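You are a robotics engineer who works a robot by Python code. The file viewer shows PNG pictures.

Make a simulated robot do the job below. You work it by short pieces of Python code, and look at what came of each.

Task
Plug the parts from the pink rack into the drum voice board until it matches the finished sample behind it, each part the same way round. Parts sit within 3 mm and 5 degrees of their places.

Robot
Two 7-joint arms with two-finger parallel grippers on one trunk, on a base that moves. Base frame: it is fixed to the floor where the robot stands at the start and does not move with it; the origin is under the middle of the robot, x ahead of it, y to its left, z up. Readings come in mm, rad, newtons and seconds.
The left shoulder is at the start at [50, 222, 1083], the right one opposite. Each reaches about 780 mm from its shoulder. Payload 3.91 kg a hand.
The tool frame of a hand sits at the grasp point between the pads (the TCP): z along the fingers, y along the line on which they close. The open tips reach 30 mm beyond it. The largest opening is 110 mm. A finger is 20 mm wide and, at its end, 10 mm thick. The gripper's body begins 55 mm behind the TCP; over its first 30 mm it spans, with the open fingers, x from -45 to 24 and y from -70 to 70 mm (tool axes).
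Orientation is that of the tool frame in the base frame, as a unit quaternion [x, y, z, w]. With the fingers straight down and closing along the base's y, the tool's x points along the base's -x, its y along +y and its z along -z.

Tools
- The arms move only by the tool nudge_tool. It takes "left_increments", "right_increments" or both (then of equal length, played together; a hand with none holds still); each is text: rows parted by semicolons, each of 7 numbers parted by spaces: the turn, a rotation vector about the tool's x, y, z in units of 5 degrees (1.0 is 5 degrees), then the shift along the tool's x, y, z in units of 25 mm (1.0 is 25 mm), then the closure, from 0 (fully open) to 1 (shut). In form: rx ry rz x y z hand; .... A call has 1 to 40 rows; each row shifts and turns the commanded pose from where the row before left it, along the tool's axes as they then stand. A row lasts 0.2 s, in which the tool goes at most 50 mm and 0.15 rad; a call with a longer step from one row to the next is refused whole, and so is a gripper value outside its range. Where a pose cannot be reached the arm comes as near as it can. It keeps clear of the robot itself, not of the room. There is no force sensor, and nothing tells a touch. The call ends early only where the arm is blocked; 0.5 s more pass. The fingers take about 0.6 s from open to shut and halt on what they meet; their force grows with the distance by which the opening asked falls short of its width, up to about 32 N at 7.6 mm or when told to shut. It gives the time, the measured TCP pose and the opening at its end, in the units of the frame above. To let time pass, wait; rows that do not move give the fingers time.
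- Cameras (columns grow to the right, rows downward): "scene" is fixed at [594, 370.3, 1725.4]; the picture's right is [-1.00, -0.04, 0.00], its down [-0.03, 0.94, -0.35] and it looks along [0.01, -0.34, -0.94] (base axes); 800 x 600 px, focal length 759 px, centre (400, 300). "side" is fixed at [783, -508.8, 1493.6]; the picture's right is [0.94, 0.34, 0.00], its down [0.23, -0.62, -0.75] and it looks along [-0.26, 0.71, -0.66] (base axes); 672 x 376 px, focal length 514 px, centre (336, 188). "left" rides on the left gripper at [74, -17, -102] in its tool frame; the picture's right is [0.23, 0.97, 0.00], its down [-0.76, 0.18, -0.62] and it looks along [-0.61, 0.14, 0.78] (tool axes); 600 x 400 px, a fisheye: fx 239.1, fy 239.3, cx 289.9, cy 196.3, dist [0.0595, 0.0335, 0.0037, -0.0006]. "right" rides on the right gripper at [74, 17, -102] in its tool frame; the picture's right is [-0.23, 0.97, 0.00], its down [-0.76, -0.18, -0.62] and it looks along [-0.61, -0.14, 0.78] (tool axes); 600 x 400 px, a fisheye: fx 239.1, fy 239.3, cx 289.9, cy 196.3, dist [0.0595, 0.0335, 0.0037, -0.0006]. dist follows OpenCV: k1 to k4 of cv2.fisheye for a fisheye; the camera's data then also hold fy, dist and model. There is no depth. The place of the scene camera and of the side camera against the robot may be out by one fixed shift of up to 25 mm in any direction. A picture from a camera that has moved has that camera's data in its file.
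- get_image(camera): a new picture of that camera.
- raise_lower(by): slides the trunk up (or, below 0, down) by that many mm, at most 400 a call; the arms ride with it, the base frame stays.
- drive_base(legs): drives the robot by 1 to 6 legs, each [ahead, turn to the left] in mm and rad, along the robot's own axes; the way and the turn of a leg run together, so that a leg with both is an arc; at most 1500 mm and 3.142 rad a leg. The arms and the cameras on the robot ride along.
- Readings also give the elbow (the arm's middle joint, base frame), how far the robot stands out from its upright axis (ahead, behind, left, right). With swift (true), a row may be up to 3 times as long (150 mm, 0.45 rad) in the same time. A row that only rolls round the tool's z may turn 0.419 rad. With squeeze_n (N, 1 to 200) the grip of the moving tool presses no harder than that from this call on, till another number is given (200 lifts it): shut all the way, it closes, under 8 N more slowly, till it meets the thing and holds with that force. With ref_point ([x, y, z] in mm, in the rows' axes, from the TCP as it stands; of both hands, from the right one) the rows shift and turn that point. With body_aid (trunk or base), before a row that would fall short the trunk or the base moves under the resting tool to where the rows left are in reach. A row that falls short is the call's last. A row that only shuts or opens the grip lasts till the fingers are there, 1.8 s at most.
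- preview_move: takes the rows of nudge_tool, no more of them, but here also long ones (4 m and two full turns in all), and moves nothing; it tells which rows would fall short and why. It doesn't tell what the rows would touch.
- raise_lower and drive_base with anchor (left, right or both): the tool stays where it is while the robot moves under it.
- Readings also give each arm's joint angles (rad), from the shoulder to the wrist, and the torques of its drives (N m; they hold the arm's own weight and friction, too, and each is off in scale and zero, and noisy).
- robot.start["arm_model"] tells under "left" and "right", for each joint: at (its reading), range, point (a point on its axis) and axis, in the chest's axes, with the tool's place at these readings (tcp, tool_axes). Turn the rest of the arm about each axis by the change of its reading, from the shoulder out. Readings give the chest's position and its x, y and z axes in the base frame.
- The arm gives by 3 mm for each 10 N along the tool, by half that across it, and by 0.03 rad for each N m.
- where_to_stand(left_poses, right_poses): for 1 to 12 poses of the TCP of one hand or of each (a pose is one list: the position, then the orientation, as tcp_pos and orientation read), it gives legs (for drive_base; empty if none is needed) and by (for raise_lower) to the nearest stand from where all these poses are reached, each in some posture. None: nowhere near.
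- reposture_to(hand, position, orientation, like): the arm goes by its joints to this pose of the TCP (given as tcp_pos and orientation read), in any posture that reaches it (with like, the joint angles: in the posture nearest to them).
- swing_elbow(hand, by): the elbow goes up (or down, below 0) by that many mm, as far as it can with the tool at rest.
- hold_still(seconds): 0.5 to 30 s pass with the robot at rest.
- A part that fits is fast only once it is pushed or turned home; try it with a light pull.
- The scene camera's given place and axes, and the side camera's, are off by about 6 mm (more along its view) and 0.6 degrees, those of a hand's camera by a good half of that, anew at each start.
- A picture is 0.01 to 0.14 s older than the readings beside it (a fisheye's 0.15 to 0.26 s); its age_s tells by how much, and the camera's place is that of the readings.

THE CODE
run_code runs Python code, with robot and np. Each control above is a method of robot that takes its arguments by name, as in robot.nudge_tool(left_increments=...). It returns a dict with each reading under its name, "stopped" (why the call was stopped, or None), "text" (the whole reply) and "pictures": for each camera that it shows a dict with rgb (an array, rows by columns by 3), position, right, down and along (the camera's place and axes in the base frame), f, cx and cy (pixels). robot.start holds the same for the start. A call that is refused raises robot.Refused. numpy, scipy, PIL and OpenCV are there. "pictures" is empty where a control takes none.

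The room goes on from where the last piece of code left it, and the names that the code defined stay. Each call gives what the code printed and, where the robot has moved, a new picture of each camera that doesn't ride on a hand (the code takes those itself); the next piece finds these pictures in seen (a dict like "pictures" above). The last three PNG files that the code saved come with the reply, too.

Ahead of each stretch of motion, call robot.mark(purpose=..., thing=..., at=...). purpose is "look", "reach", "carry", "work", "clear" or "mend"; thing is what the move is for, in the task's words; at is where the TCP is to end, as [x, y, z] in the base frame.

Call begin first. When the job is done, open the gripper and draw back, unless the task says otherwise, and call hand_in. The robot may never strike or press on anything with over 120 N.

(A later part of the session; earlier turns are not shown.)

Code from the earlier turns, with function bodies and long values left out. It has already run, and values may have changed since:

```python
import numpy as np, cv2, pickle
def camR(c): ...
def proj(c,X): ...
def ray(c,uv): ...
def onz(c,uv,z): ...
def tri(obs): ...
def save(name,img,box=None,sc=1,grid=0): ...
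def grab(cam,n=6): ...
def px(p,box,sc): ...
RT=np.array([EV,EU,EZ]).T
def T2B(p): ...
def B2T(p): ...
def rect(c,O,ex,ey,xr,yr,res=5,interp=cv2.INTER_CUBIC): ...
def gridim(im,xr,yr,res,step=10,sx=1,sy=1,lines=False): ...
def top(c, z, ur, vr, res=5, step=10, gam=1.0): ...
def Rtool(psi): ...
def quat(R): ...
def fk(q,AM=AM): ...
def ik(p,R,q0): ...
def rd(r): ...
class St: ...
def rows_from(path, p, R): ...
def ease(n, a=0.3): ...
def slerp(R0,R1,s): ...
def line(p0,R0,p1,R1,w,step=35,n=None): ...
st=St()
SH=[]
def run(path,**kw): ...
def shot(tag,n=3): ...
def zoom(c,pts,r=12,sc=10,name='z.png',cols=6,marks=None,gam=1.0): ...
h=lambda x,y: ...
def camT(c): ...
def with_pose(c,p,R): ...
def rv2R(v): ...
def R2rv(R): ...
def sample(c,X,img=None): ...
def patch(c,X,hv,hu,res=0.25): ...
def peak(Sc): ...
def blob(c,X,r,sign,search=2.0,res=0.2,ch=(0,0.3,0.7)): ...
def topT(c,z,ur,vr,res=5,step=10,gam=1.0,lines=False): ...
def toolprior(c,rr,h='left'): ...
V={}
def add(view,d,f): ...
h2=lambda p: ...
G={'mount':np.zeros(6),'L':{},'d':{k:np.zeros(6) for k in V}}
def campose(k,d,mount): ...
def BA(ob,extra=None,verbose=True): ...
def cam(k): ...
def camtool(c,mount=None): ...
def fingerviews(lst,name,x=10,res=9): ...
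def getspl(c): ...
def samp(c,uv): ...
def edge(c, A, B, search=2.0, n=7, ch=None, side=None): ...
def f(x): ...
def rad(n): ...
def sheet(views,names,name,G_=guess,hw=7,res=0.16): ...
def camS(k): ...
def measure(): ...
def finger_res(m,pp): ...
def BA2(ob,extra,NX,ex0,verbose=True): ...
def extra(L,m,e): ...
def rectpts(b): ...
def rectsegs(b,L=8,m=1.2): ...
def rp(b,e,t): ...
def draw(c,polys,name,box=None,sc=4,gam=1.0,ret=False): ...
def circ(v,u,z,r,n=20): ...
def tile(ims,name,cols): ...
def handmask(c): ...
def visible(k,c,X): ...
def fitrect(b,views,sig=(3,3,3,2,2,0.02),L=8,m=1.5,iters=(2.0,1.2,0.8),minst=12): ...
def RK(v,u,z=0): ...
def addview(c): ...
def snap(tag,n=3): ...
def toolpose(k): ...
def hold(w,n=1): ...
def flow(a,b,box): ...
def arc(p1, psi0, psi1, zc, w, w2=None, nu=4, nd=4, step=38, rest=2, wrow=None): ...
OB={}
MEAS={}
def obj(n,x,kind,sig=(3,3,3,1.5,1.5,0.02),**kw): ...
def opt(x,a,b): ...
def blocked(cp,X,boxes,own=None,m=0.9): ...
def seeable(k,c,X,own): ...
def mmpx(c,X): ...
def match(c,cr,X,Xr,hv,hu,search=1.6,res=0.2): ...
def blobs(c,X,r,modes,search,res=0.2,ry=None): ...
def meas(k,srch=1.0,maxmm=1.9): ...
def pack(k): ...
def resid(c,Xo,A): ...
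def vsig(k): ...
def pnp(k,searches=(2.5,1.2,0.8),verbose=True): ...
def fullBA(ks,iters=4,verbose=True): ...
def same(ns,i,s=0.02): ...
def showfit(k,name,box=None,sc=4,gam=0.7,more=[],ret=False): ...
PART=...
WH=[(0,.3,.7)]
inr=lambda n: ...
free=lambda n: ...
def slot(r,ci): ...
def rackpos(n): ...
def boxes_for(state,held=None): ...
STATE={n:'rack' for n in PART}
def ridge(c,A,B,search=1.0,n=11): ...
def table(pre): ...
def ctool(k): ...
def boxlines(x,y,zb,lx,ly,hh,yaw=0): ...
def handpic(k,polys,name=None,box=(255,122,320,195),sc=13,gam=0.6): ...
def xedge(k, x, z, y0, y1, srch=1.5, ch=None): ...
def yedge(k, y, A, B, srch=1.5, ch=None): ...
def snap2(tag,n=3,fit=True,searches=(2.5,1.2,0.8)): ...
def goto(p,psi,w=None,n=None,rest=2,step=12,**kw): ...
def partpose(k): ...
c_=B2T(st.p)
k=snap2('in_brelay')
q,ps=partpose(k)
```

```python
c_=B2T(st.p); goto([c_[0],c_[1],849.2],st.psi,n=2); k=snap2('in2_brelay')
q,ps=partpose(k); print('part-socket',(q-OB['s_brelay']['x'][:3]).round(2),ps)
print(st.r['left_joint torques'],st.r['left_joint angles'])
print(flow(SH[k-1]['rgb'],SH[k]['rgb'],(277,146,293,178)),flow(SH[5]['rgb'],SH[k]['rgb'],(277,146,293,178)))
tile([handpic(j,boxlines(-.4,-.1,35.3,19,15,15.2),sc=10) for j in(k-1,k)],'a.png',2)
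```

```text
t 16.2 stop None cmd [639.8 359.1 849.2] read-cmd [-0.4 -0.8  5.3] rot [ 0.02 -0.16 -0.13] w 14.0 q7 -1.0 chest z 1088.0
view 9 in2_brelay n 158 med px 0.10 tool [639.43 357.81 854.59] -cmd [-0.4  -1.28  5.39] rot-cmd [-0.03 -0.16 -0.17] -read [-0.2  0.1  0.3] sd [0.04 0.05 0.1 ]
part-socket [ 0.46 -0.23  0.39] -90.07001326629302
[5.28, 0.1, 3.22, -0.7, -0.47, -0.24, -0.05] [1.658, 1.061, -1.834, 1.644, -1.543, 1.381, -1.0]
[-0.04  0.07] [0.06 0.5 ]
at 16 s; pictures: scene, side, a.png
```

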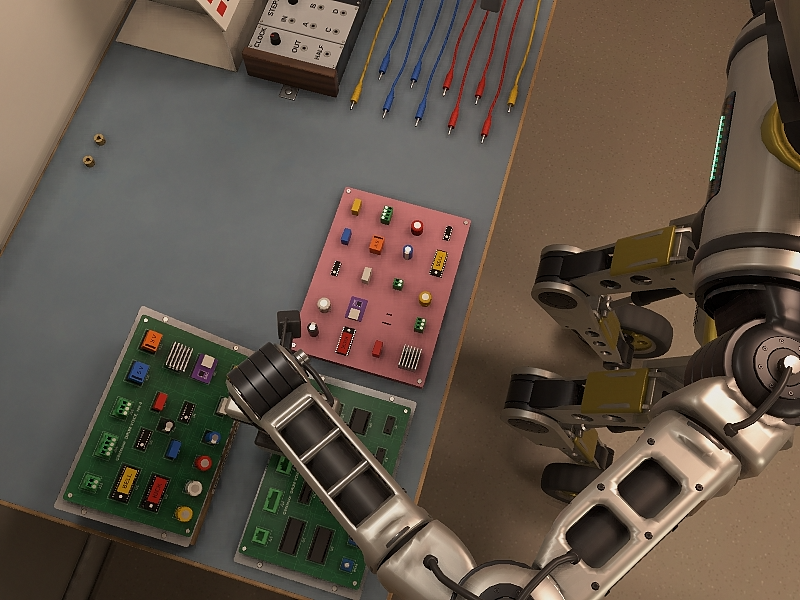

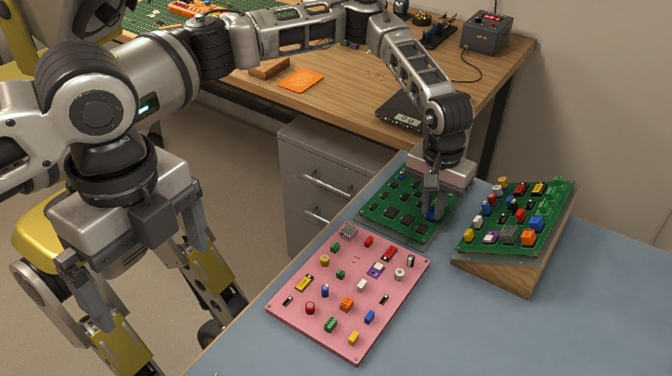

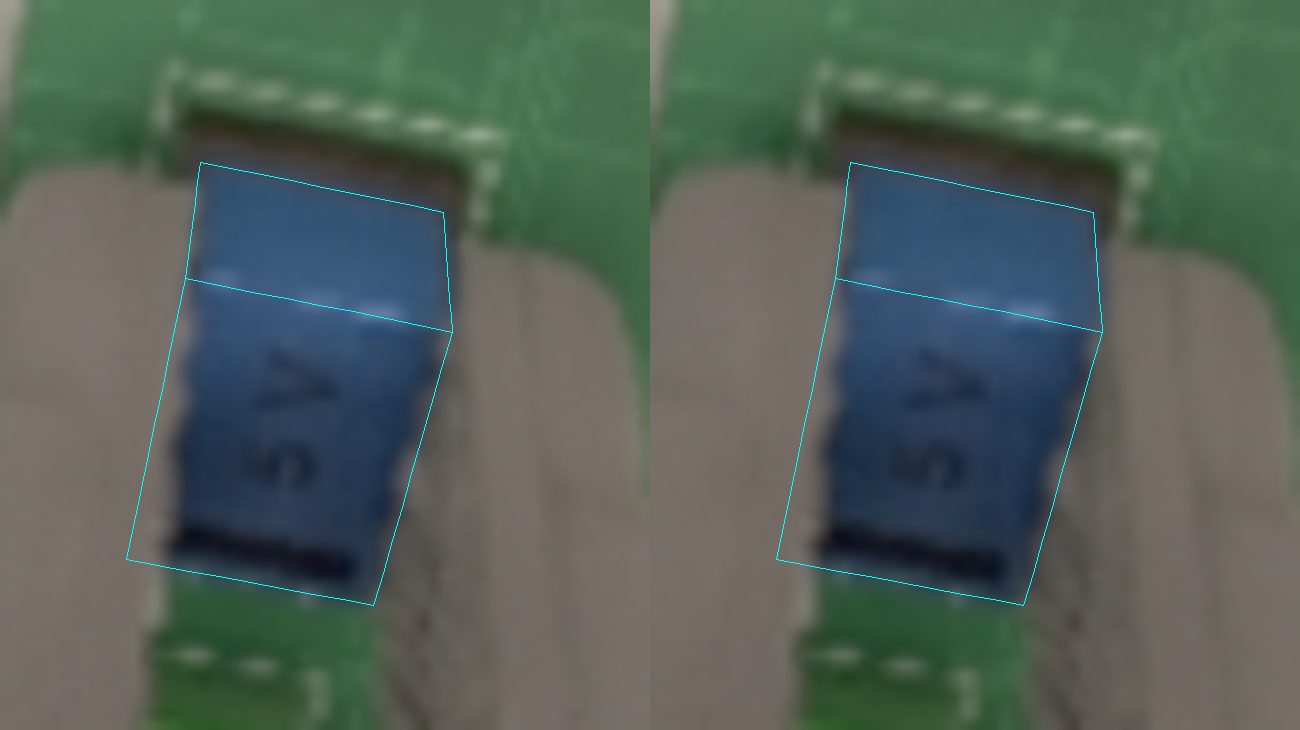

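```python
c_=B2T(st.p); goto([c_[0],c_[1],856.8],st.psi,n=3); k=snap2('pull_brelay')
q,ps=partpose(k); print('part-socket',(q-OB['s_brelay']['x'][:3]).round(2),ps)
print(st.r['left_joint torques'],st.r['left_joint angles'])
print(flow(SH[k-1]['rgb'],SH[k]['rgb'],(277,146,293,178)))
```

```text
t 17.3 stop None cmd [639.8 359.1 856.8] read-cmd [-0.4 -0.8 -2.3] rot [-0.07 -0.09 -0.13] w 14.0 q7 -0.998 chest z 1088.6
view 10 pull_brelay n 160 med px 0.09 tool [639.48 357.84 854.65] -cmd [-0.35 -1.25 -2.15] rot-cmd [-0.07 -0.06 -0.18] -read [-0.2  0.2  0.4] sd [0.04 0.05 0.1 ]
part-socket [ 0.44 -0.23  0.45] -90.07887796514846
[9.63, -0.09, 7.14, -0.87, -0.3, 0.19, -0.05] [1.66, 1.063, -1.833, 1.648, -1.541, 1.384, -0.998]
[-0.01 -0.05]
at 17 s; pictures: scene, side
```

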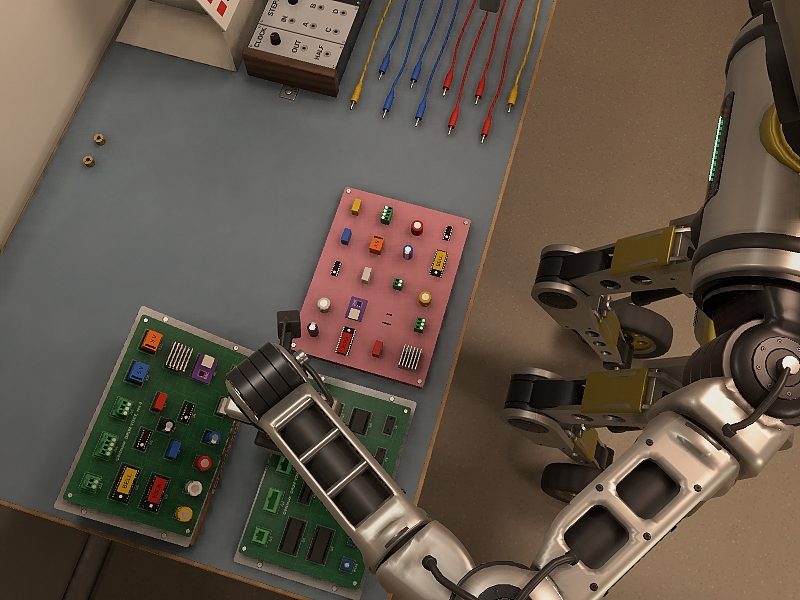

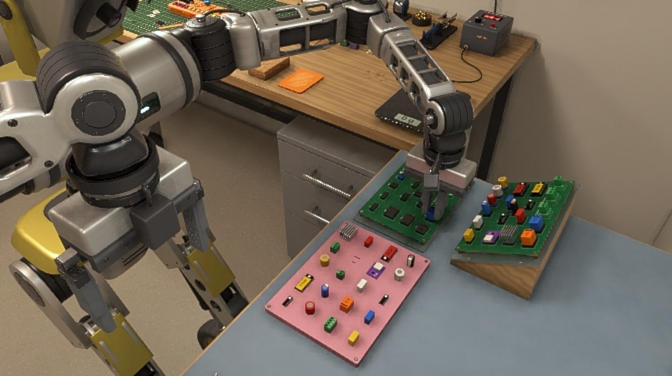

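```python
def fl(p): return [round(float(x),1) for x in T2B(p)]
def refit(ks=None,remeas=True,verbose=False):
    ks=ks or [k for k in V if k=='scene' or (isinstance(k,int) and MEAS.get(k))]
    if remeas:
        for k in ks: meas(k,0.8)
    fullBA(ks,2,verbose)
for k in(8,9,10): V[k]['vs']=np.array([1,1,1,2,2,2.])
refit(verbose=True); table(('rack','pcb','s_b','s_f'))
NAME={'cblack':'black capacitor','cblue':'blue round capacitor','kw':'white knob','kr':'red knob','ky':'yellow knob','chipA':'small chip','chipD':'small chip','fblue':'blue film capacitor','fyellow':'yellow film capacitor','fred':'red film capacitor','fwhite':'white film capacitor','kick':'KICK chip','bell':'BELL chip','dac':'DAC module','orelay':'orange relay','brelay':'blue relay','t2':'2-way terminal','t3':'3-way terminal','t4':'4-way terminal','sink':'heat sink'}
TIP={n:4.0 for n in PART}; TIP.update(cblack=8,cblue=8,chipA=.7,chipD=.7,bell=.7,kick=.7,dac=.2)
OFF={-1:np.array([-0.7,-0.8,0.0]),1:np.array([-0.7,-0.8,0.0])}
ZC=884
def release(wrel,zseat=None):
    # unload, open; returns the rows as path
    p=B2T(st.p).copy()
    if zseat is not None: p[2]=zseat
    return [(T2B(p),st.R,wrel)]
def leave_and_reach(prev,n,side,wrel,dz=0,close=True,wopen=None,dp=(0,0)):
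    if prev:
        robot.mark(purpose='clear',thing=NAME[prev],at=fl(B2T(st.p)))
        run(hold(wrel)); STATE[prev]='board'; st.held=None
    wopen=wopen or PART[n][2]+11
    if abs(wopen-wrel)<3.2: wopen=wrel if wrel>=PART[n][2]+8 else wrel+3.5
    st.off=OFF[side].copy(); st.side=side
    g=rackpos(n)+[dp[0],dp[1],30+TIP[n]+dz]; psi=90*side+np.rad2deg(OB['rack']['x'][5])
    robot.mark(purpose='reach',thing=NAME[n],at=fl(g))
    t=g-st.off
    # arc to a point clear of the part, then straight down
    zh=OB['rack']['x'][2]+30+max(PART[n][4],14)+8
    path=arc([t[0],t[1],zh],st.psi,psi,ZC,wrel,wopen,nd=3,rest=0)
    path=path[:-1]+[(T2B([t[0],t[1],zh+1+(t[2]-zh-1)*s]),Rtool(psi),wopen) for s in (0,0.4,0.75,0.94,1)]
    path+=[path[-1]]*(1 if close else 2)
    if close: path.append((path[-1][0],path[-1][1],0))
    run(path)
    if close: STATE[n]='hand'; st.held=np.array([0,0,30+TIP[n]+dz])
    k=snap2(('grip_' if close else 'at_')+n)
    p,R=toolpose(k); loc=R.T@(rackpos(n)-p); print('slot in tool frame',loc.round(2))
    if close: st.held=np.array([loc[0],0,loc[2]])
    st.kg=k
    return k
k=leave_and_reach('brelay','fwhite',-1,22)
def inhand(k,n,lx=None,ly=None,hh=None,sc=10):
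    x,y,zb=st.held; lx=lx or PART[n][3]; ly=ly or PART[n][2]; hh=hh or PART[n][4]; a=ly/2-1.5
    xb=xedge(k,x+lx/2,zb,y-a,y+a); xt=xedge(k,x+lx/2,zb-hh,y-a,y+a); xr=xedge(k,x-lx/2,zb-hh,y-a,y+a)
    yl=yedge(k,y-ly/2,(x+lx/2,zb-1),(x+lx/2,zb-hh+1)); yr=yedge(k,y+ly/2,(x+lx/2,zb-1),(x+lx/2,zb-hh+1))
    print('x from bottom front %.2f top front %.2f top rear %.2f | y sides %.2f %.2f mid %.2f'%(xb-lx/2,xt-lx/2,xr+lx/2,yl,yr,(yl+yr)/2))
    return handpic(k,boxlines(x,y,zb,lx,ly,hh),sc=sc)
tile([inhand(k,'fwhite'),showfit(k,None,(120,0,450,240),3,ret=True)],'a.png',2); table(('p_f',))
```

```text
mount [-3.9   4.48  2.92 -2.04 -0.26  2.65] [0.22 0.13 0.2  0.69 0.84 0.76] pad [ 9.84 -9.6   0.01  0.82 -0.  ] cost 313 1986
scene 377 med 0.06 [ -2.9 -21.1  -2.9   0.5   9.9   5.9] 
0 253 med 0.13 [-0.1 -0.  -0.4 -0.1  0.3 -0.7] -cmd [-0.16 -0.31 -0.48] [-0.01 -0.03  0.14]
1 185 med 0.13 [ 0.4  0.7 -0.5 -0.7 -0.7 -4.3] -cmd [-0.7  -0.28  0.55] [ 0.03  0.01 -0.32]
2 76 med 0.04 [ 0.4  0.8 -0.2 -0.6 -1.3  1.3] -cmd [-0.09 -0.5  -0.62] [ 0.09 -0.01  0.01]
3 67 med 0.04 [ 0.4 -1.   1.5 -0.6  0.7  1.6] -cmd [-0.84 -0.99  2.06] [ 0.   -0.04  0.25]
4 63 med 0.04 [ 0.  -0.4 -0.4  0.5  1.4  1.1] -cmd [-0.62 -0.72 -0.04] [-0.03 -0.14  0.26]
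5 168 med 0.07 [-1.  -0.1 -0.5  0.8 -0.9  0.9] -cmd [-0.74 -0.18 -0.22] [ 0.08 -0.03  0.15]
6 160 med 0.05 [-0.8 -0.3 -0.5  0.2  0.2 -0.2] -cmd [-0.97 -1.15 -0.3 ] [ 0.12 -0.07 -0.01]
7 160 med 0.06 [ 0.2 -0.3  1.3 -0.4  0.5 -0.3] -cmd [-0.39 -0.76  0.36] [ 0.06 -0.06 -0.08]
8 159 med 0.04 [-0.1  0.2  0.2 -0.  -0.5 -0.8] -cmd [-0.29 -1.18  2.24] [ 0.05 -0.07 -0.17]
9 158 med 0.05 [-0.1  0.2  0.1  0.2 -0.5 -0.5] -cmd [-0.31 -1.17  5.19] [ 0.02 -0.17 -0.15]
10 160 med 0.05 [-0.1  0.3  0.2  0.6 -0.4 -0.6] -cmd [-0.26 -1.16 -2.35] [-0.01 -0.06 -0.16]
rack [598.23 145.39 812.97 175.28 237.16] 0.12 [0.21 0.25 0.27] 173
pcb [587.72 400.78 814.13 143.31 216.27] 0.11 [0.19 0.25 0.24] 191
s_brelay [639.26 358.51 818.79  18.15  22.89] 0.11 [0.2  0.22 0.22] 15
s_bell [604.95 473.62 818.79  20.37  38.2 ] 0.11 [0.24 0.32 0.23] 0
s_fred [605.4  380.37 818.79   9.05  20.92] 0.11 [0.2  0.3  0.23] 10
s_fblue [571.48 423.95 818.79   9.05  20.92] 0.11 [0.23 0.31 0.23] 3
s_fwhite [535.76 360.41 818.8    9.05  20.92] 0.11 [0.2  0.22 0.23] 56
s_fyellow [535.81 320.5  818.79   9.04  20.92] 0.11 [0.19 0.21 0.23] 60
t 17.9 stop None cmd [639.8 359.1 856.8] read-cmd [ 0.7 -0.5 -0.3] rot [ 0.02 -0.16 -0.13] w 21.6 q7 -1.0 chest z 1088.8
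t 22.1 stop None cmd [619.9 146.2 847. ] read-cmd [-1.3 -1.5 -0.9] rot [-0.07 -0.09 -0.15] w 8.2 q7 -0.421 chest z 1084.3
view 11 grip_fwhite n 57 med px 0.08 tool [619.82 146.28 847.38] -cmd [-0.04  0.05  0.42] rot-cmd [-0.05 -0.08 -0.1 ] -read [0.6 0.9 0.2] sd [0.05 0.07 0.06]
slot in tool frame [ 0.82  0.71 34.42]
x from bottom front 0.75 top front 0.00 top rear 1.19 | y sides -3.72 4.37 mid 0.33
p_fred [577.27 234.65 826.86   8.9   17.65] 0.34 [0.19 0.27 0.32] 25
p_fwhite [619.   145.48 826.86   8.9   17.65] 0.62 [0.22 0.24 0.32] 30
p_fblue [661.19 100.95 826.86   8.9   17.66] 0.22 [0.31 0.37 0.32] 13
p_fyellow [660.99  56.03 826.86   8.9   17.65] 0.16 [0.33 0.44 0.32] 5
at 22 s; pictures: scene, side, a.png
```

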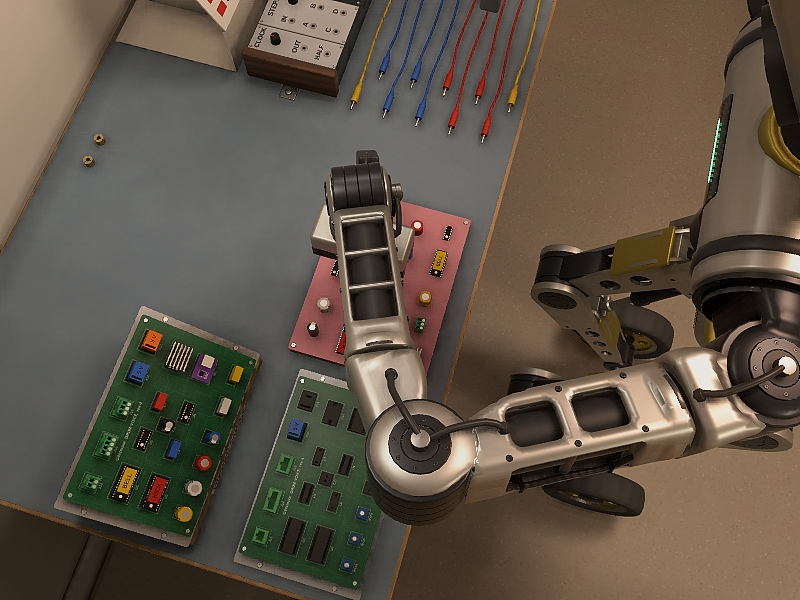

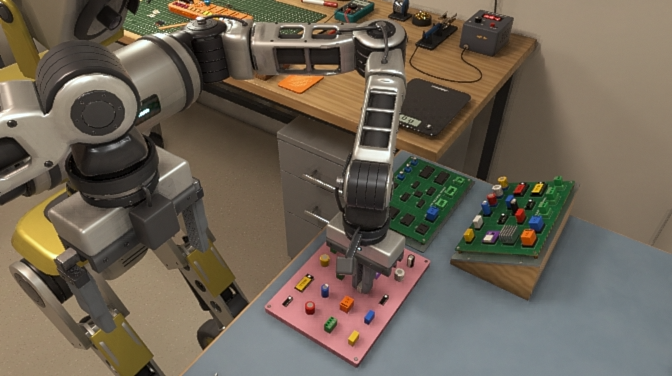

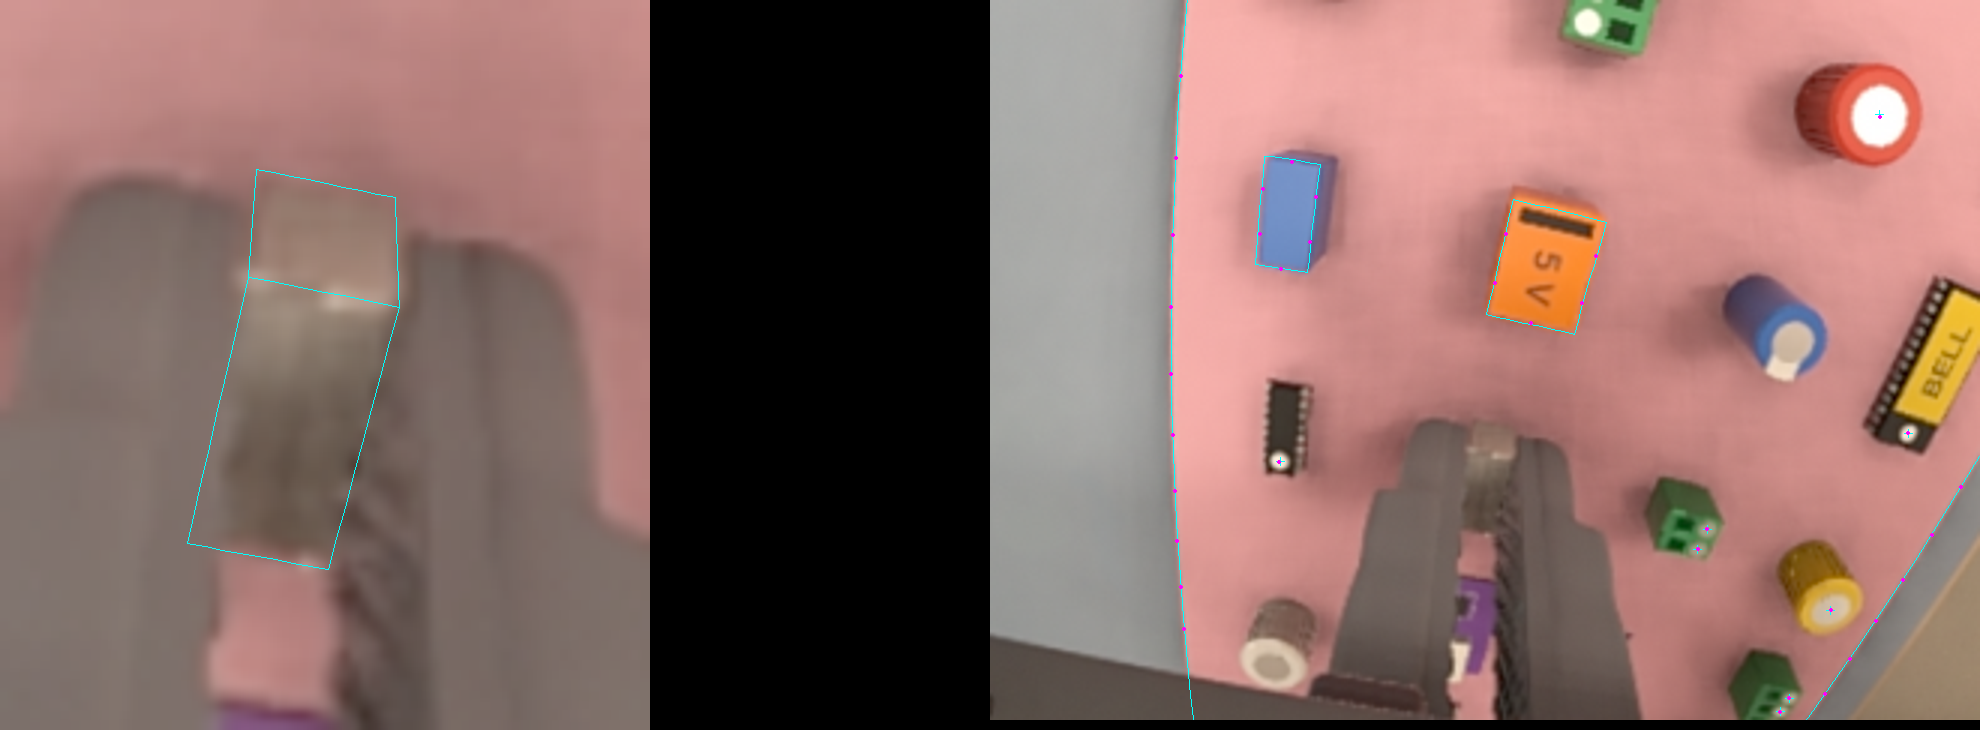

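```python
PART.update({n:PART[n][:2]+(9,18,14,0) for n in('fwhite','fred','fblue','fyellow')})
ZADD=0.3
def seat(n):
    x=OB['s_'+n]['x']; return np.array([x[0],x[1],x[2]+ZADD])
def carry(n,h=10,side=None,zc=None):
    side=side or (-st.side if PART[n][5] else st.side); st.side=side
    psi=90*side+np.rad2deg(OB['pcb']['x'][5]); R=RT.T@Rtool(psi)
    g=seat(n)-R@st.held; st.off=OFF[side].copy(); t=g-st.off+[0,0,h]
    robot.mark(purpose='carry',thing=NAME[n],at=fl(g))
    zc=zc or max(ZC,st.held[2]+851,t[2]+14)
    path=arc(t+[0,0,6],st.psi,psi,zc,0,nd=3,rest=0)
    path=path[:-1]+[(T2B(t+[0,0,z]),Rtool(psi),0) for z in (6.5,3,0.7,0,0,0)]
    run(path); k=snap2('hover_'+n); report(k,n); st.kh=k
    return k
def report(k,n):
    q,ps=partpose(k); e=q-seat(n); dps=(ps-np.rad2deg(OB['pcb']['x'][5])-90*st.side+180)%360-180
    st.off=toolpose(k)[0]-B2T(st.p)
    print('   part-seat',e.round(2),'yaw',round(dps,2),'torques',st.r['left_joint torques'][:4]); return e,dps
k=carry('fwhite')
tile([inhand(k,'fwhite'),showfit(k,None,(120,0,450,240),3,ret=True)],'a.png',2)
```

```text
t 25.8 stop None cmd [536.5 362.  863.5] read-cmd [-1.2 -1.  -0.7] rot [-0.07 -0.09 -0.14] w 8.2 q7 -0.864 chest z 1085.9
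view 12 hover_fwhite n 160 med px 0.19 tool [536.02 361.27 863.14] -cmd [-0.43 -0.76 -0.38] rot-cmd [-0.08 -0.12 -0.16] -read [ 0.3 -0.2  0.2] sd [0.06 0.06 0.11]
   part-seat [ 0.34 -0.01  9.63] yaw -0.16 torques [5.7, 0.13, 5.55, 0.16]
x from bottom front 0.55 top front 0.25 top rear nan | y sides -4.06 4.23 mid 0.09
at 26 s; pictures: scene, side, a.png
```

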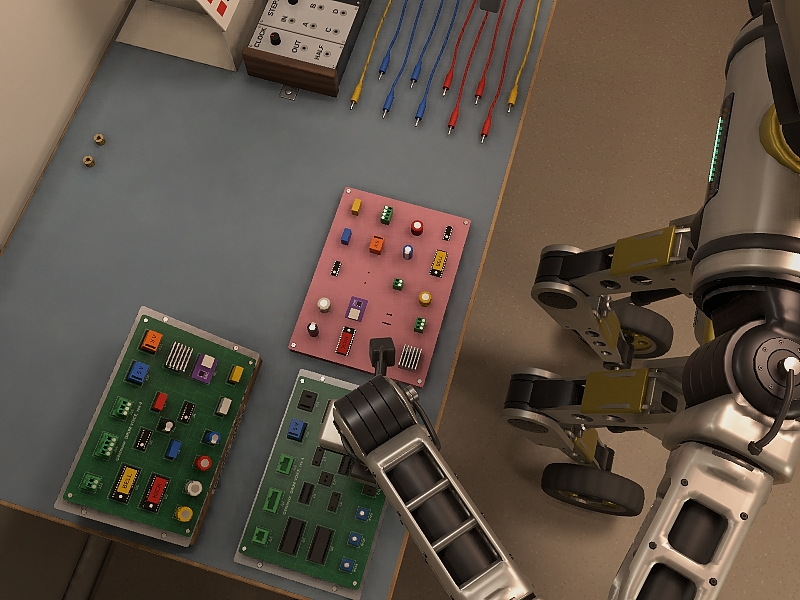

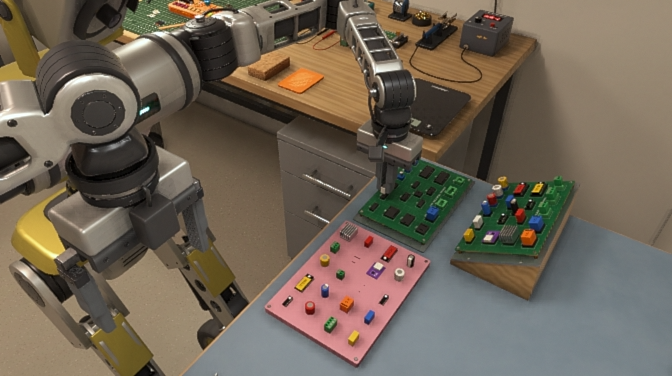

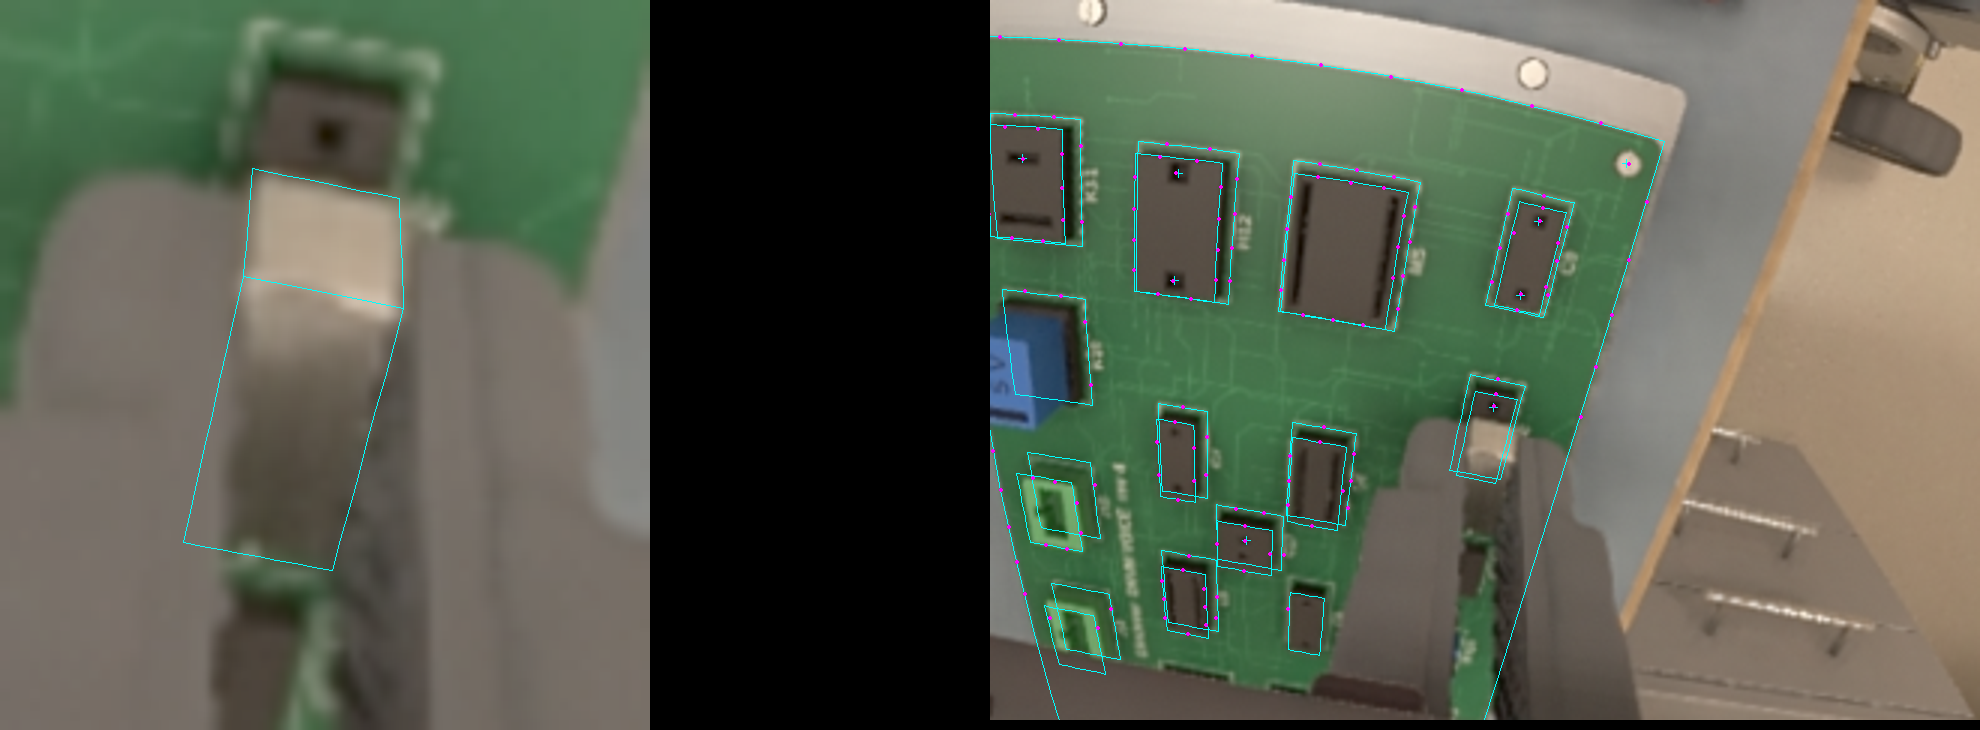

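```python
def keyviews():
    return [k for k in V if k=='scene' or (isinstance(k,int) and MEAS.get(k) and not V[k]['tag'].startswith(('in','pull','pre2','push')))]
refit(keyviews()); refit(keyviews(),verbose=True); table(('pcb','s_f','h_f'))
st.held=np.array([0.65,0.1,st.held[2]])
e,dps=report(st.kh,'fwhite')
def insert(n,e,dps,stop=0.3):
    robot.mark(purpose='work',thing=NAME[n]+' into its socket',at=fl(B2T(st.p)+st.off-e))
    c=B2T(st.p); t=c-e; R=Rtool(st.psi-dps); st.psi-=dps; H=e[2]-stop
    m=max(3,int(np.ceil(H/2.4)))
    path=[(T2B([t[0],t[1],c[2]-H*(i+1)/m]),R,0) for i in range(m)]
    run(path+[path[-1]]*2); k=snap2('in_'+n); V[k]['vs']=np.array([1,1,1,2,2,2.]); return k,*report(k,n)
```

```text
mount [-4.04  4.51  2.89 -1.93  0.63  2.77] [0.21 0.12 0.2  0.64 0.77 0.74] pad [ 9.82 -9.61  0.01  0.82 -0.  ] cost 311 1558
scene 377 med 0.07 [ -1.2 -22.2  -1.6   2.   11.8   5.5] 
0 252 med 0.13 [-0.1 -0.1 -0.1  0.2  0.1 -1. ] -cmd [-0.17 -0.41 -0.27] [ 0.   -0.04  0.12]
1 182 med 0.12 [ 0.3  0.5 -0.2 -0.2 -0.6 -4.6] -cmd [-0.83 -0.41  0.76] [ 0.06  0.02 -0.33]
2 76 med 0.04 [ 0.3  0.6 -0.1 -0.3 -0.9  1.1] -cmd [-0.18 -0.67 -0.48] [ 0.11  0.01 -0.  ]
3 67 med 0.05 [ 0.3 -1.1  1.7 -0.2  1.1  1.4] -cmd [-0.94 -1.17  2.17] [ 0.03 -0.01  0.24]
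4 63 med 0.05 [-0.1 -0.6 -0.3  0.8  1.7  0.9] -cmd [-0.73 -0.9   0.06] [-0.02 -0.12  0.24]
5 165 med 0.07 [-1.  -0.1 -0.4  0.2 -0.8  0.8] -cmd [-0.79 -0.19 -0.05] [ 0.05 -0.02  0.15]
6 160 med 0.07 [-0.8 -0.4 -0.3 -0.4  0.4 -0.3] -cmd [-1.03 -1.18 -0.18] [ 0.09 -0.05 -0.02]
11 57 med 0.05 [ 0.5  0.7  0.3  0.  -0.9  0.2] -cmd [-0.14 -0.14  0.48] [-0.03 -0.06 -0.12]
12 159 med 0.10 [ 0.2 -0.2  0.4 -0.2 -1.1 -0.5] -cmd [-0.49 -0.77 -0.21] [-0.03 -0.12 -0.2 ]
pcb [587.63 400.84 814.1  143.49 216.42] 0.07 [0.19 0.25 0.24] 214
s_fred [605.47 380.37 818.91   9.    21.03] 0.07 [0.19 0.25 0.22] 18
s_fblue [571.5  424.02 818.91   9.    21.03] 0.07 [0.22 0.32 0.22] 4
s_fwhite [535.72 360.39 818.91   9.    21.03] 0.07 [0.19 0.23 0.22] 57
s_fyellow [535.71 320.51 818.91   9.    21.03] 0.07 [0.18 0.22 0.22] 67
h_fred0 [604.5  372.7  818.91   0.     0.  ] 0.0 [3.   3.   0.23] 0
h_fred1 [604.5  387.7  818.91   0.     0.  ] 0.0 [3.   3.   0.23] 0
h_fblue0 [570.6  416.3  818.91   0.     0.  ] 0.0 [3.   3.   0.23] 0
h_fblue1 [570.6  431.3  818.91   0.     0.  ] 0.0 [3.   3.   0.23] 0
h_fwhite0 [535.64 352.73 818.91   0.     0.  ] 0.0 [0.24 0.26 0.23] 14
h_fwhite1 [535.66 367.68 818.91   0.     0.  ] 0.0 [0.29 0.3  0.23] 12
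h_fyellow0 [535.61 312.83 818.91   0.     0.  ] 0.0 [0.23 0.24 0.23] 14
h_fyellow1 [535.72 327.74 818.91   0.     0.  ] 0.0 [0.22 0.24 0.23] 16
   part-seat [0.21 0.21 9.67] yaw -0.15 torques [5.7, 0.13, 5.55, 0.16]
at 26 s; pictures: none, as the robot has not moved
```

```python
k,e,dps=insert('fwhite',e+[0,0.05,0],dps)
tile([inhand(k,'fwhite')],'a.png',1)
```

```text
t 27.1 stop None cmd [536.2 361.8 854.1] read-cmd [-0.6 -0.4 -0.4] rot [0.07 0.09 0.02] w 8.2 q7 -0.85 chest z 1085.9
view 13 in_fwhite n 158 med px 0.12 tool [535.7  360.74 854.12] -cmd [-0.55 -1.03 -0.02] rot-cmd [ 0.05 -0.05  0.18] -read [-0.1 -1.   0.2] sd [0.05 0.05 0.1 ]
   part-seat [-0.09 -0.26  0.49] yaw 0.38 torques [5.32, -0.11, 5.85, 0.79]
x from bottom front 0.48 top front 0.22 top rear 0.34 | y sides -4.06 4.20 mid 0.07
at 27 s; pictures: scene, side, a.png
```

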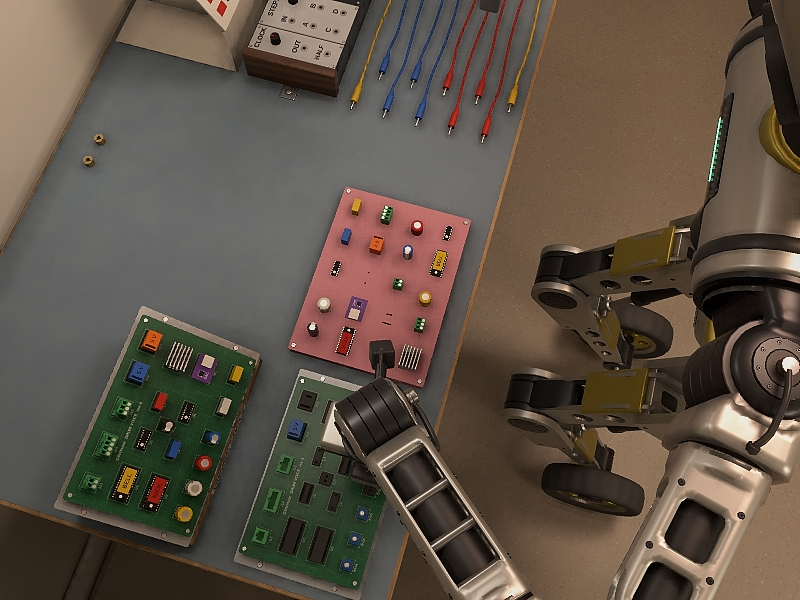

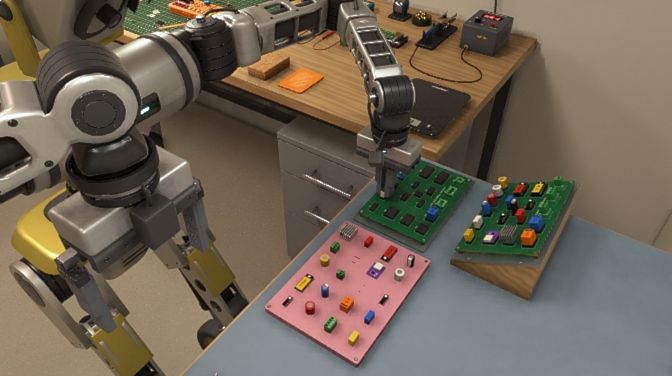

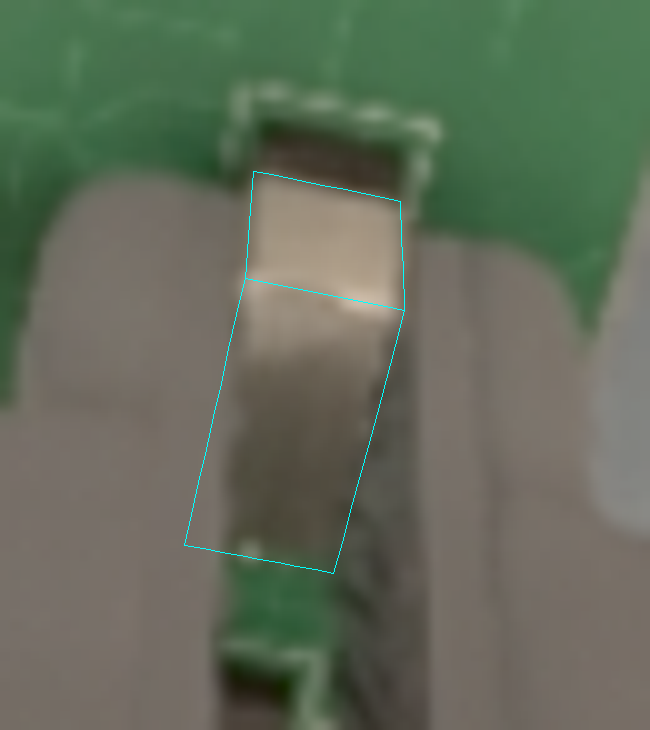

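```python
def press(n,e,depth=5.5,pull=2.0):
    c=B2T(st.p); zs=c[2]+st.off[2]-e[2]   # tool z at the seat
    zz=[zs-depth*0.5,zs-depth,zs-depth,zs-depth*0.4,zs+pull,zs+pull,zs+pull]
    run([(T2B([c[0],c[1],z]),st.R,0) for z in zz]); k=snap2('pull_'+n); V[k]['vs']=np.array([1,1,1,2,2,2.])
    e,dps=report(k,n); print('   HELD' if st.off[2]<-pull*0.6 else '   NOT HELD?'); return k,e,dps
k,e,dps=press('fwhite',e)
tile([inhand(k,'fwhite')],'a.png',1)
```

```text
t 28.7 stop None cmd [536.2 361.8 855.6] read-cmd [-0.3 -0.3  0.8] rot [0.   0.   0.02] w 7.9 q7 -0.852 chest z 1085.9
view 14 pull_fwhite n 156 med px 0.14 tool [535.69 360.92 853.6 ] -cmd [-0.56 -0.85 -2.03] rot-cmd [-0.01 -0.01  0.05] -read [ 0.1 -0.5 -2.3] sd [0.05 0.05 0.1 ]
   part-seat [-0.13 -0.12 -0.03] yaw 0.26 torques [5.57, 0.15, 5.48, -0.06]
   HELD
x from bottom front 0.42 top front 0.24 top rear 0.32 | y sides -4.30 4.06 mid -0.12
at 29 s; pictures: scene, side, a.png
```

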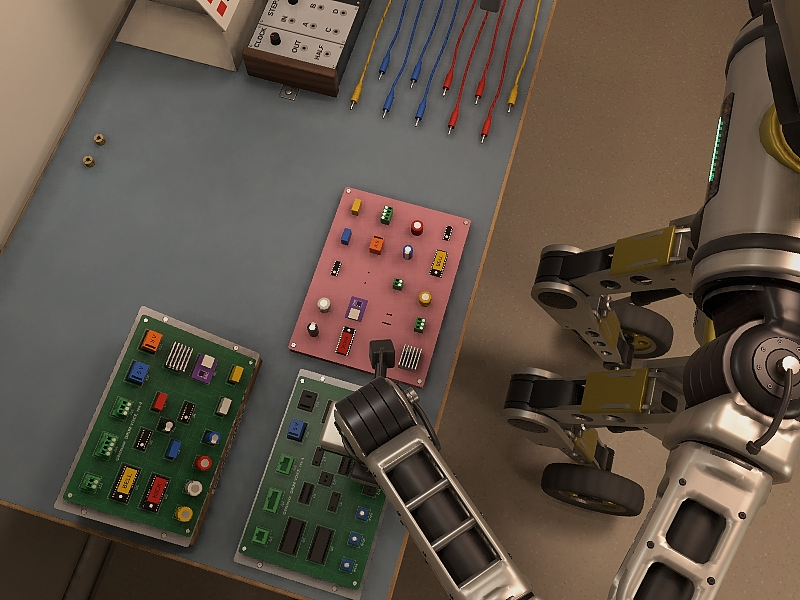

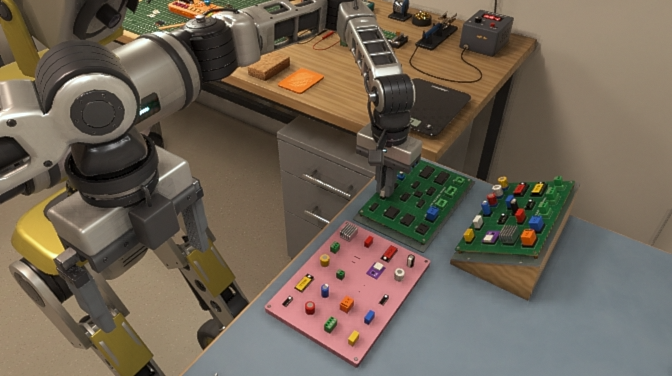

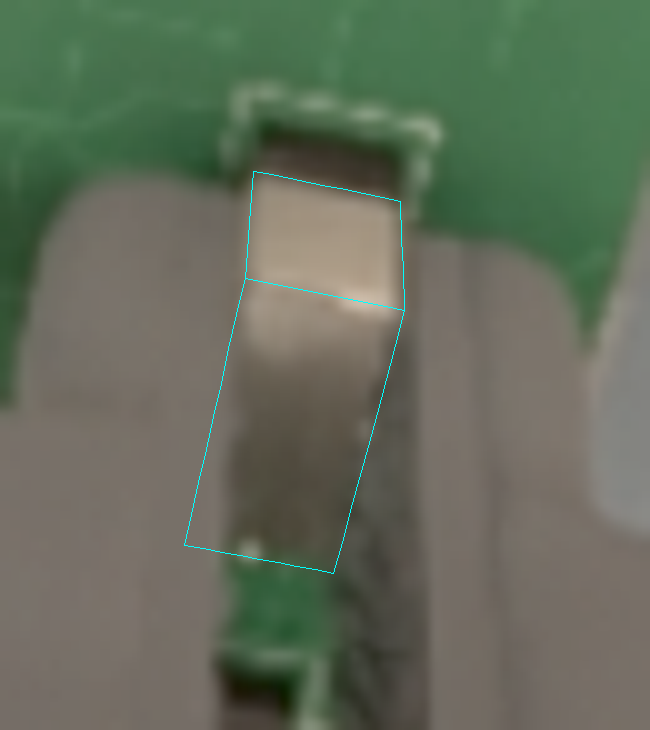

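```python
OFF[-1]=np.array([-0.45,-0.5,0.1])
k=leave_and_reach('fwhite','chipD',-1,18,close=False)
save('a.png',255*(SH[k]['rgb']/255)**0.7,(200,60,380,220),7); showfit(k,'b.png',(60,0,480,260),3)
```

```text
t 29.2 stop None cmd [536.2 361.8 855.6] read-cmd [-0.2 -0.1  0.8] rot [0.   0.   0.02] w 17.8 q7 -0.852 chest z 1085.9
t 33.9 stop None cmd [535.9  56.1 843.6] read-cmd [ 0.7  0.  -2.3] rot [0.  0.  0.2] w 17.8 q7 0.0 chest z 1086.7
view 15 at_chipD n 47 med px 0.13 tool [535.63  55.61 844.16] -cmd [-0.28 -0.46  0.56] rot-cmd [ 0.02 -0.01  0.29] -read [-0.5 -0.3  0.9] sd [0.07 0.08 0.12]
slot in tool frame [ 0.05  0.17 31.16]
at 34 s; pictures: scene, side, a.png, b.png
```

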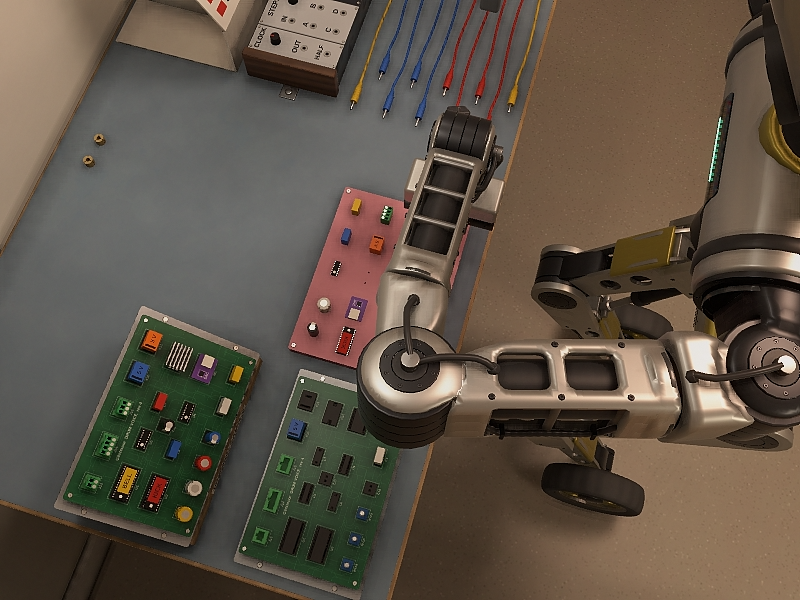

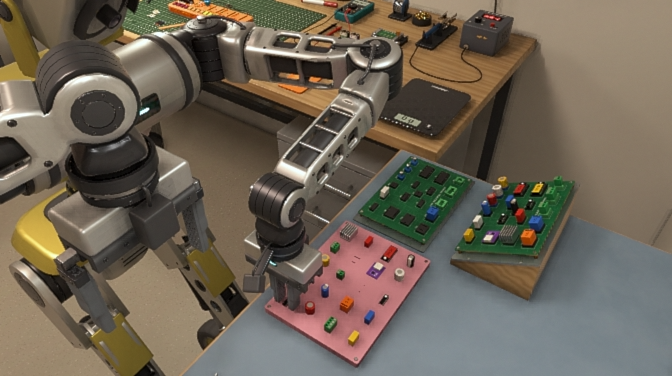

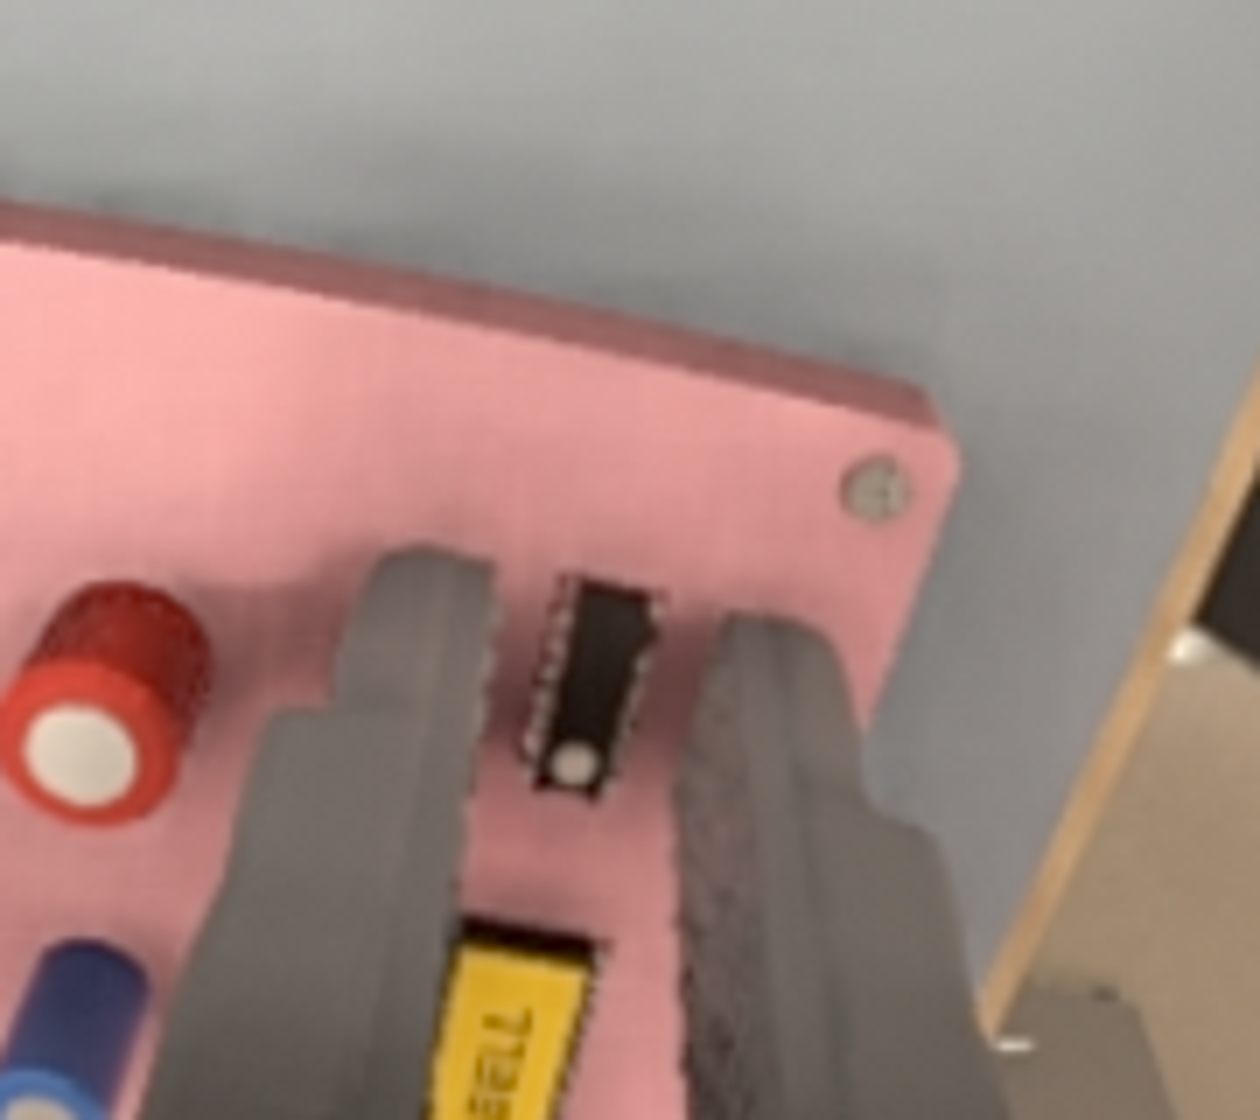

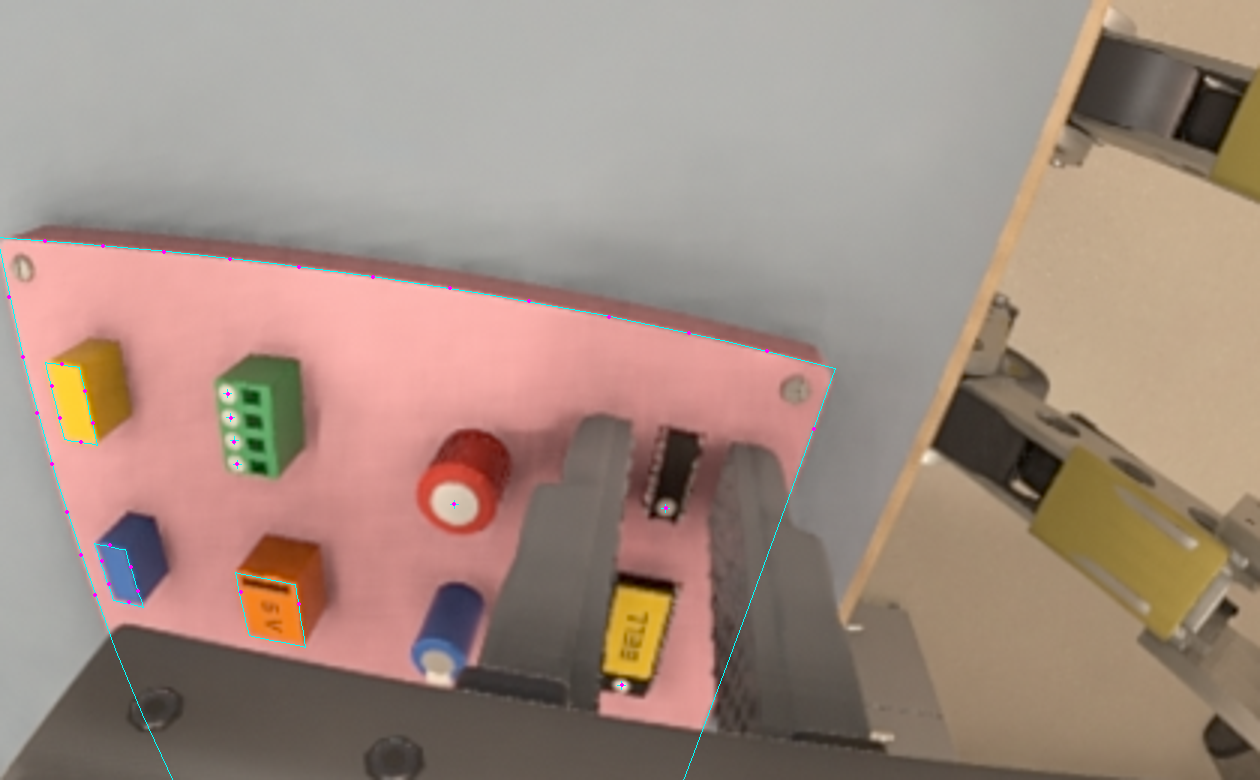

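```python
refit(keyviews()); table(('rack','d_chip','d_bell','d_kick','d_dac'))
for n in('chipA','chipD','bell','kick','dac'): print(n,(OB['d_'+n]['x'][:3]-rackpos(n)).round(2))
def close(n,**kw):
    run(hold(0),**kw); STATE[n]='hand'; st.held=np.array([0,0,30+TIP[n]]); k=snap2('grip_'+n)
    p,R=toolpose(k); loc=R.T@(rackpos(n)-p); print('slot in tool frame',loc.round(2)); st.held=np.array([loc[0],0,loc[2]]); st.kg=k; return k
def dotpos(k,rel,r=1.5,modes=WH,srch=2.0):
    # rel: dot from the part's base centre in tool axes
    c=ctool(k); X=st.held+rel; b=blobs(c,X,r,modes,srch)
    return None if b is None else (onz(c,b[0],X[2])[0]-rel).round(2)
k=close('chipD')
print(dotpos(k,np.array([-6.5,0,-5.0])))
tile([inhand(k,'chipD',19.5,6.4,4.6)],'a.png',1)
```

```text
rack [598.13 145.4  812.96 175.29 236.99] 0.1 [0.18 0.21 0.25] 216
d_bell [535.54 114.39 817.7    0.     0.  ] 0.0 [0.2  0.23 0.26] 16
d_kick [618.94 220.81 817.7    0.     0.  ] 0.0 [0.18 0.22 0.26] 6
d_chipA [660.79 151.64 817.67   0.     0.  ] 0.0 [0.2  0.22 0.26] 12
d_chipD [535.56  61.8  817.67   0.     0.  ] 0.0 [0.23 0.26 0.26] 8
d_dac [617.99 182.89 814.39   0.     0.  ] 0.0 [0.19 0.24 0.36] 10
chipA [-0.07  6.13  4.71]
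chipD [0.   6.13 4.71]
bell [ 0.06 13.91  4.74]
kick [  0.06 -14.25   4.74]
dac [-0.97 -7.36  1.43]
t 34.5 stop None cmd [535.9  56.1 843.6] read-cmd [ 0.7 -0.1 -2.4] rot [ 0.    0.   -0.22] w 7.2 q7 -0.009 chest z 1086.7
view 16 grip_chipD n 43 med px 0.07 tool [535.63  55.81 842.86] -cmd [-0.28 -0.26 -0.75] rot-cmd [-0.02 -0.01 -0.16] -read [-0.3  0.2  1. ] sd [0.07 0.09 0.15]
slot in tool frame [ 0.13  0.08 29.89]
[ 0.47  0.04 29.89]
x from bottom front -0.55 top front nan top rear 0.41 | y sides -3.31 2.60 mid -0.36
at 35 s; pictures: scene, side, a.png
```

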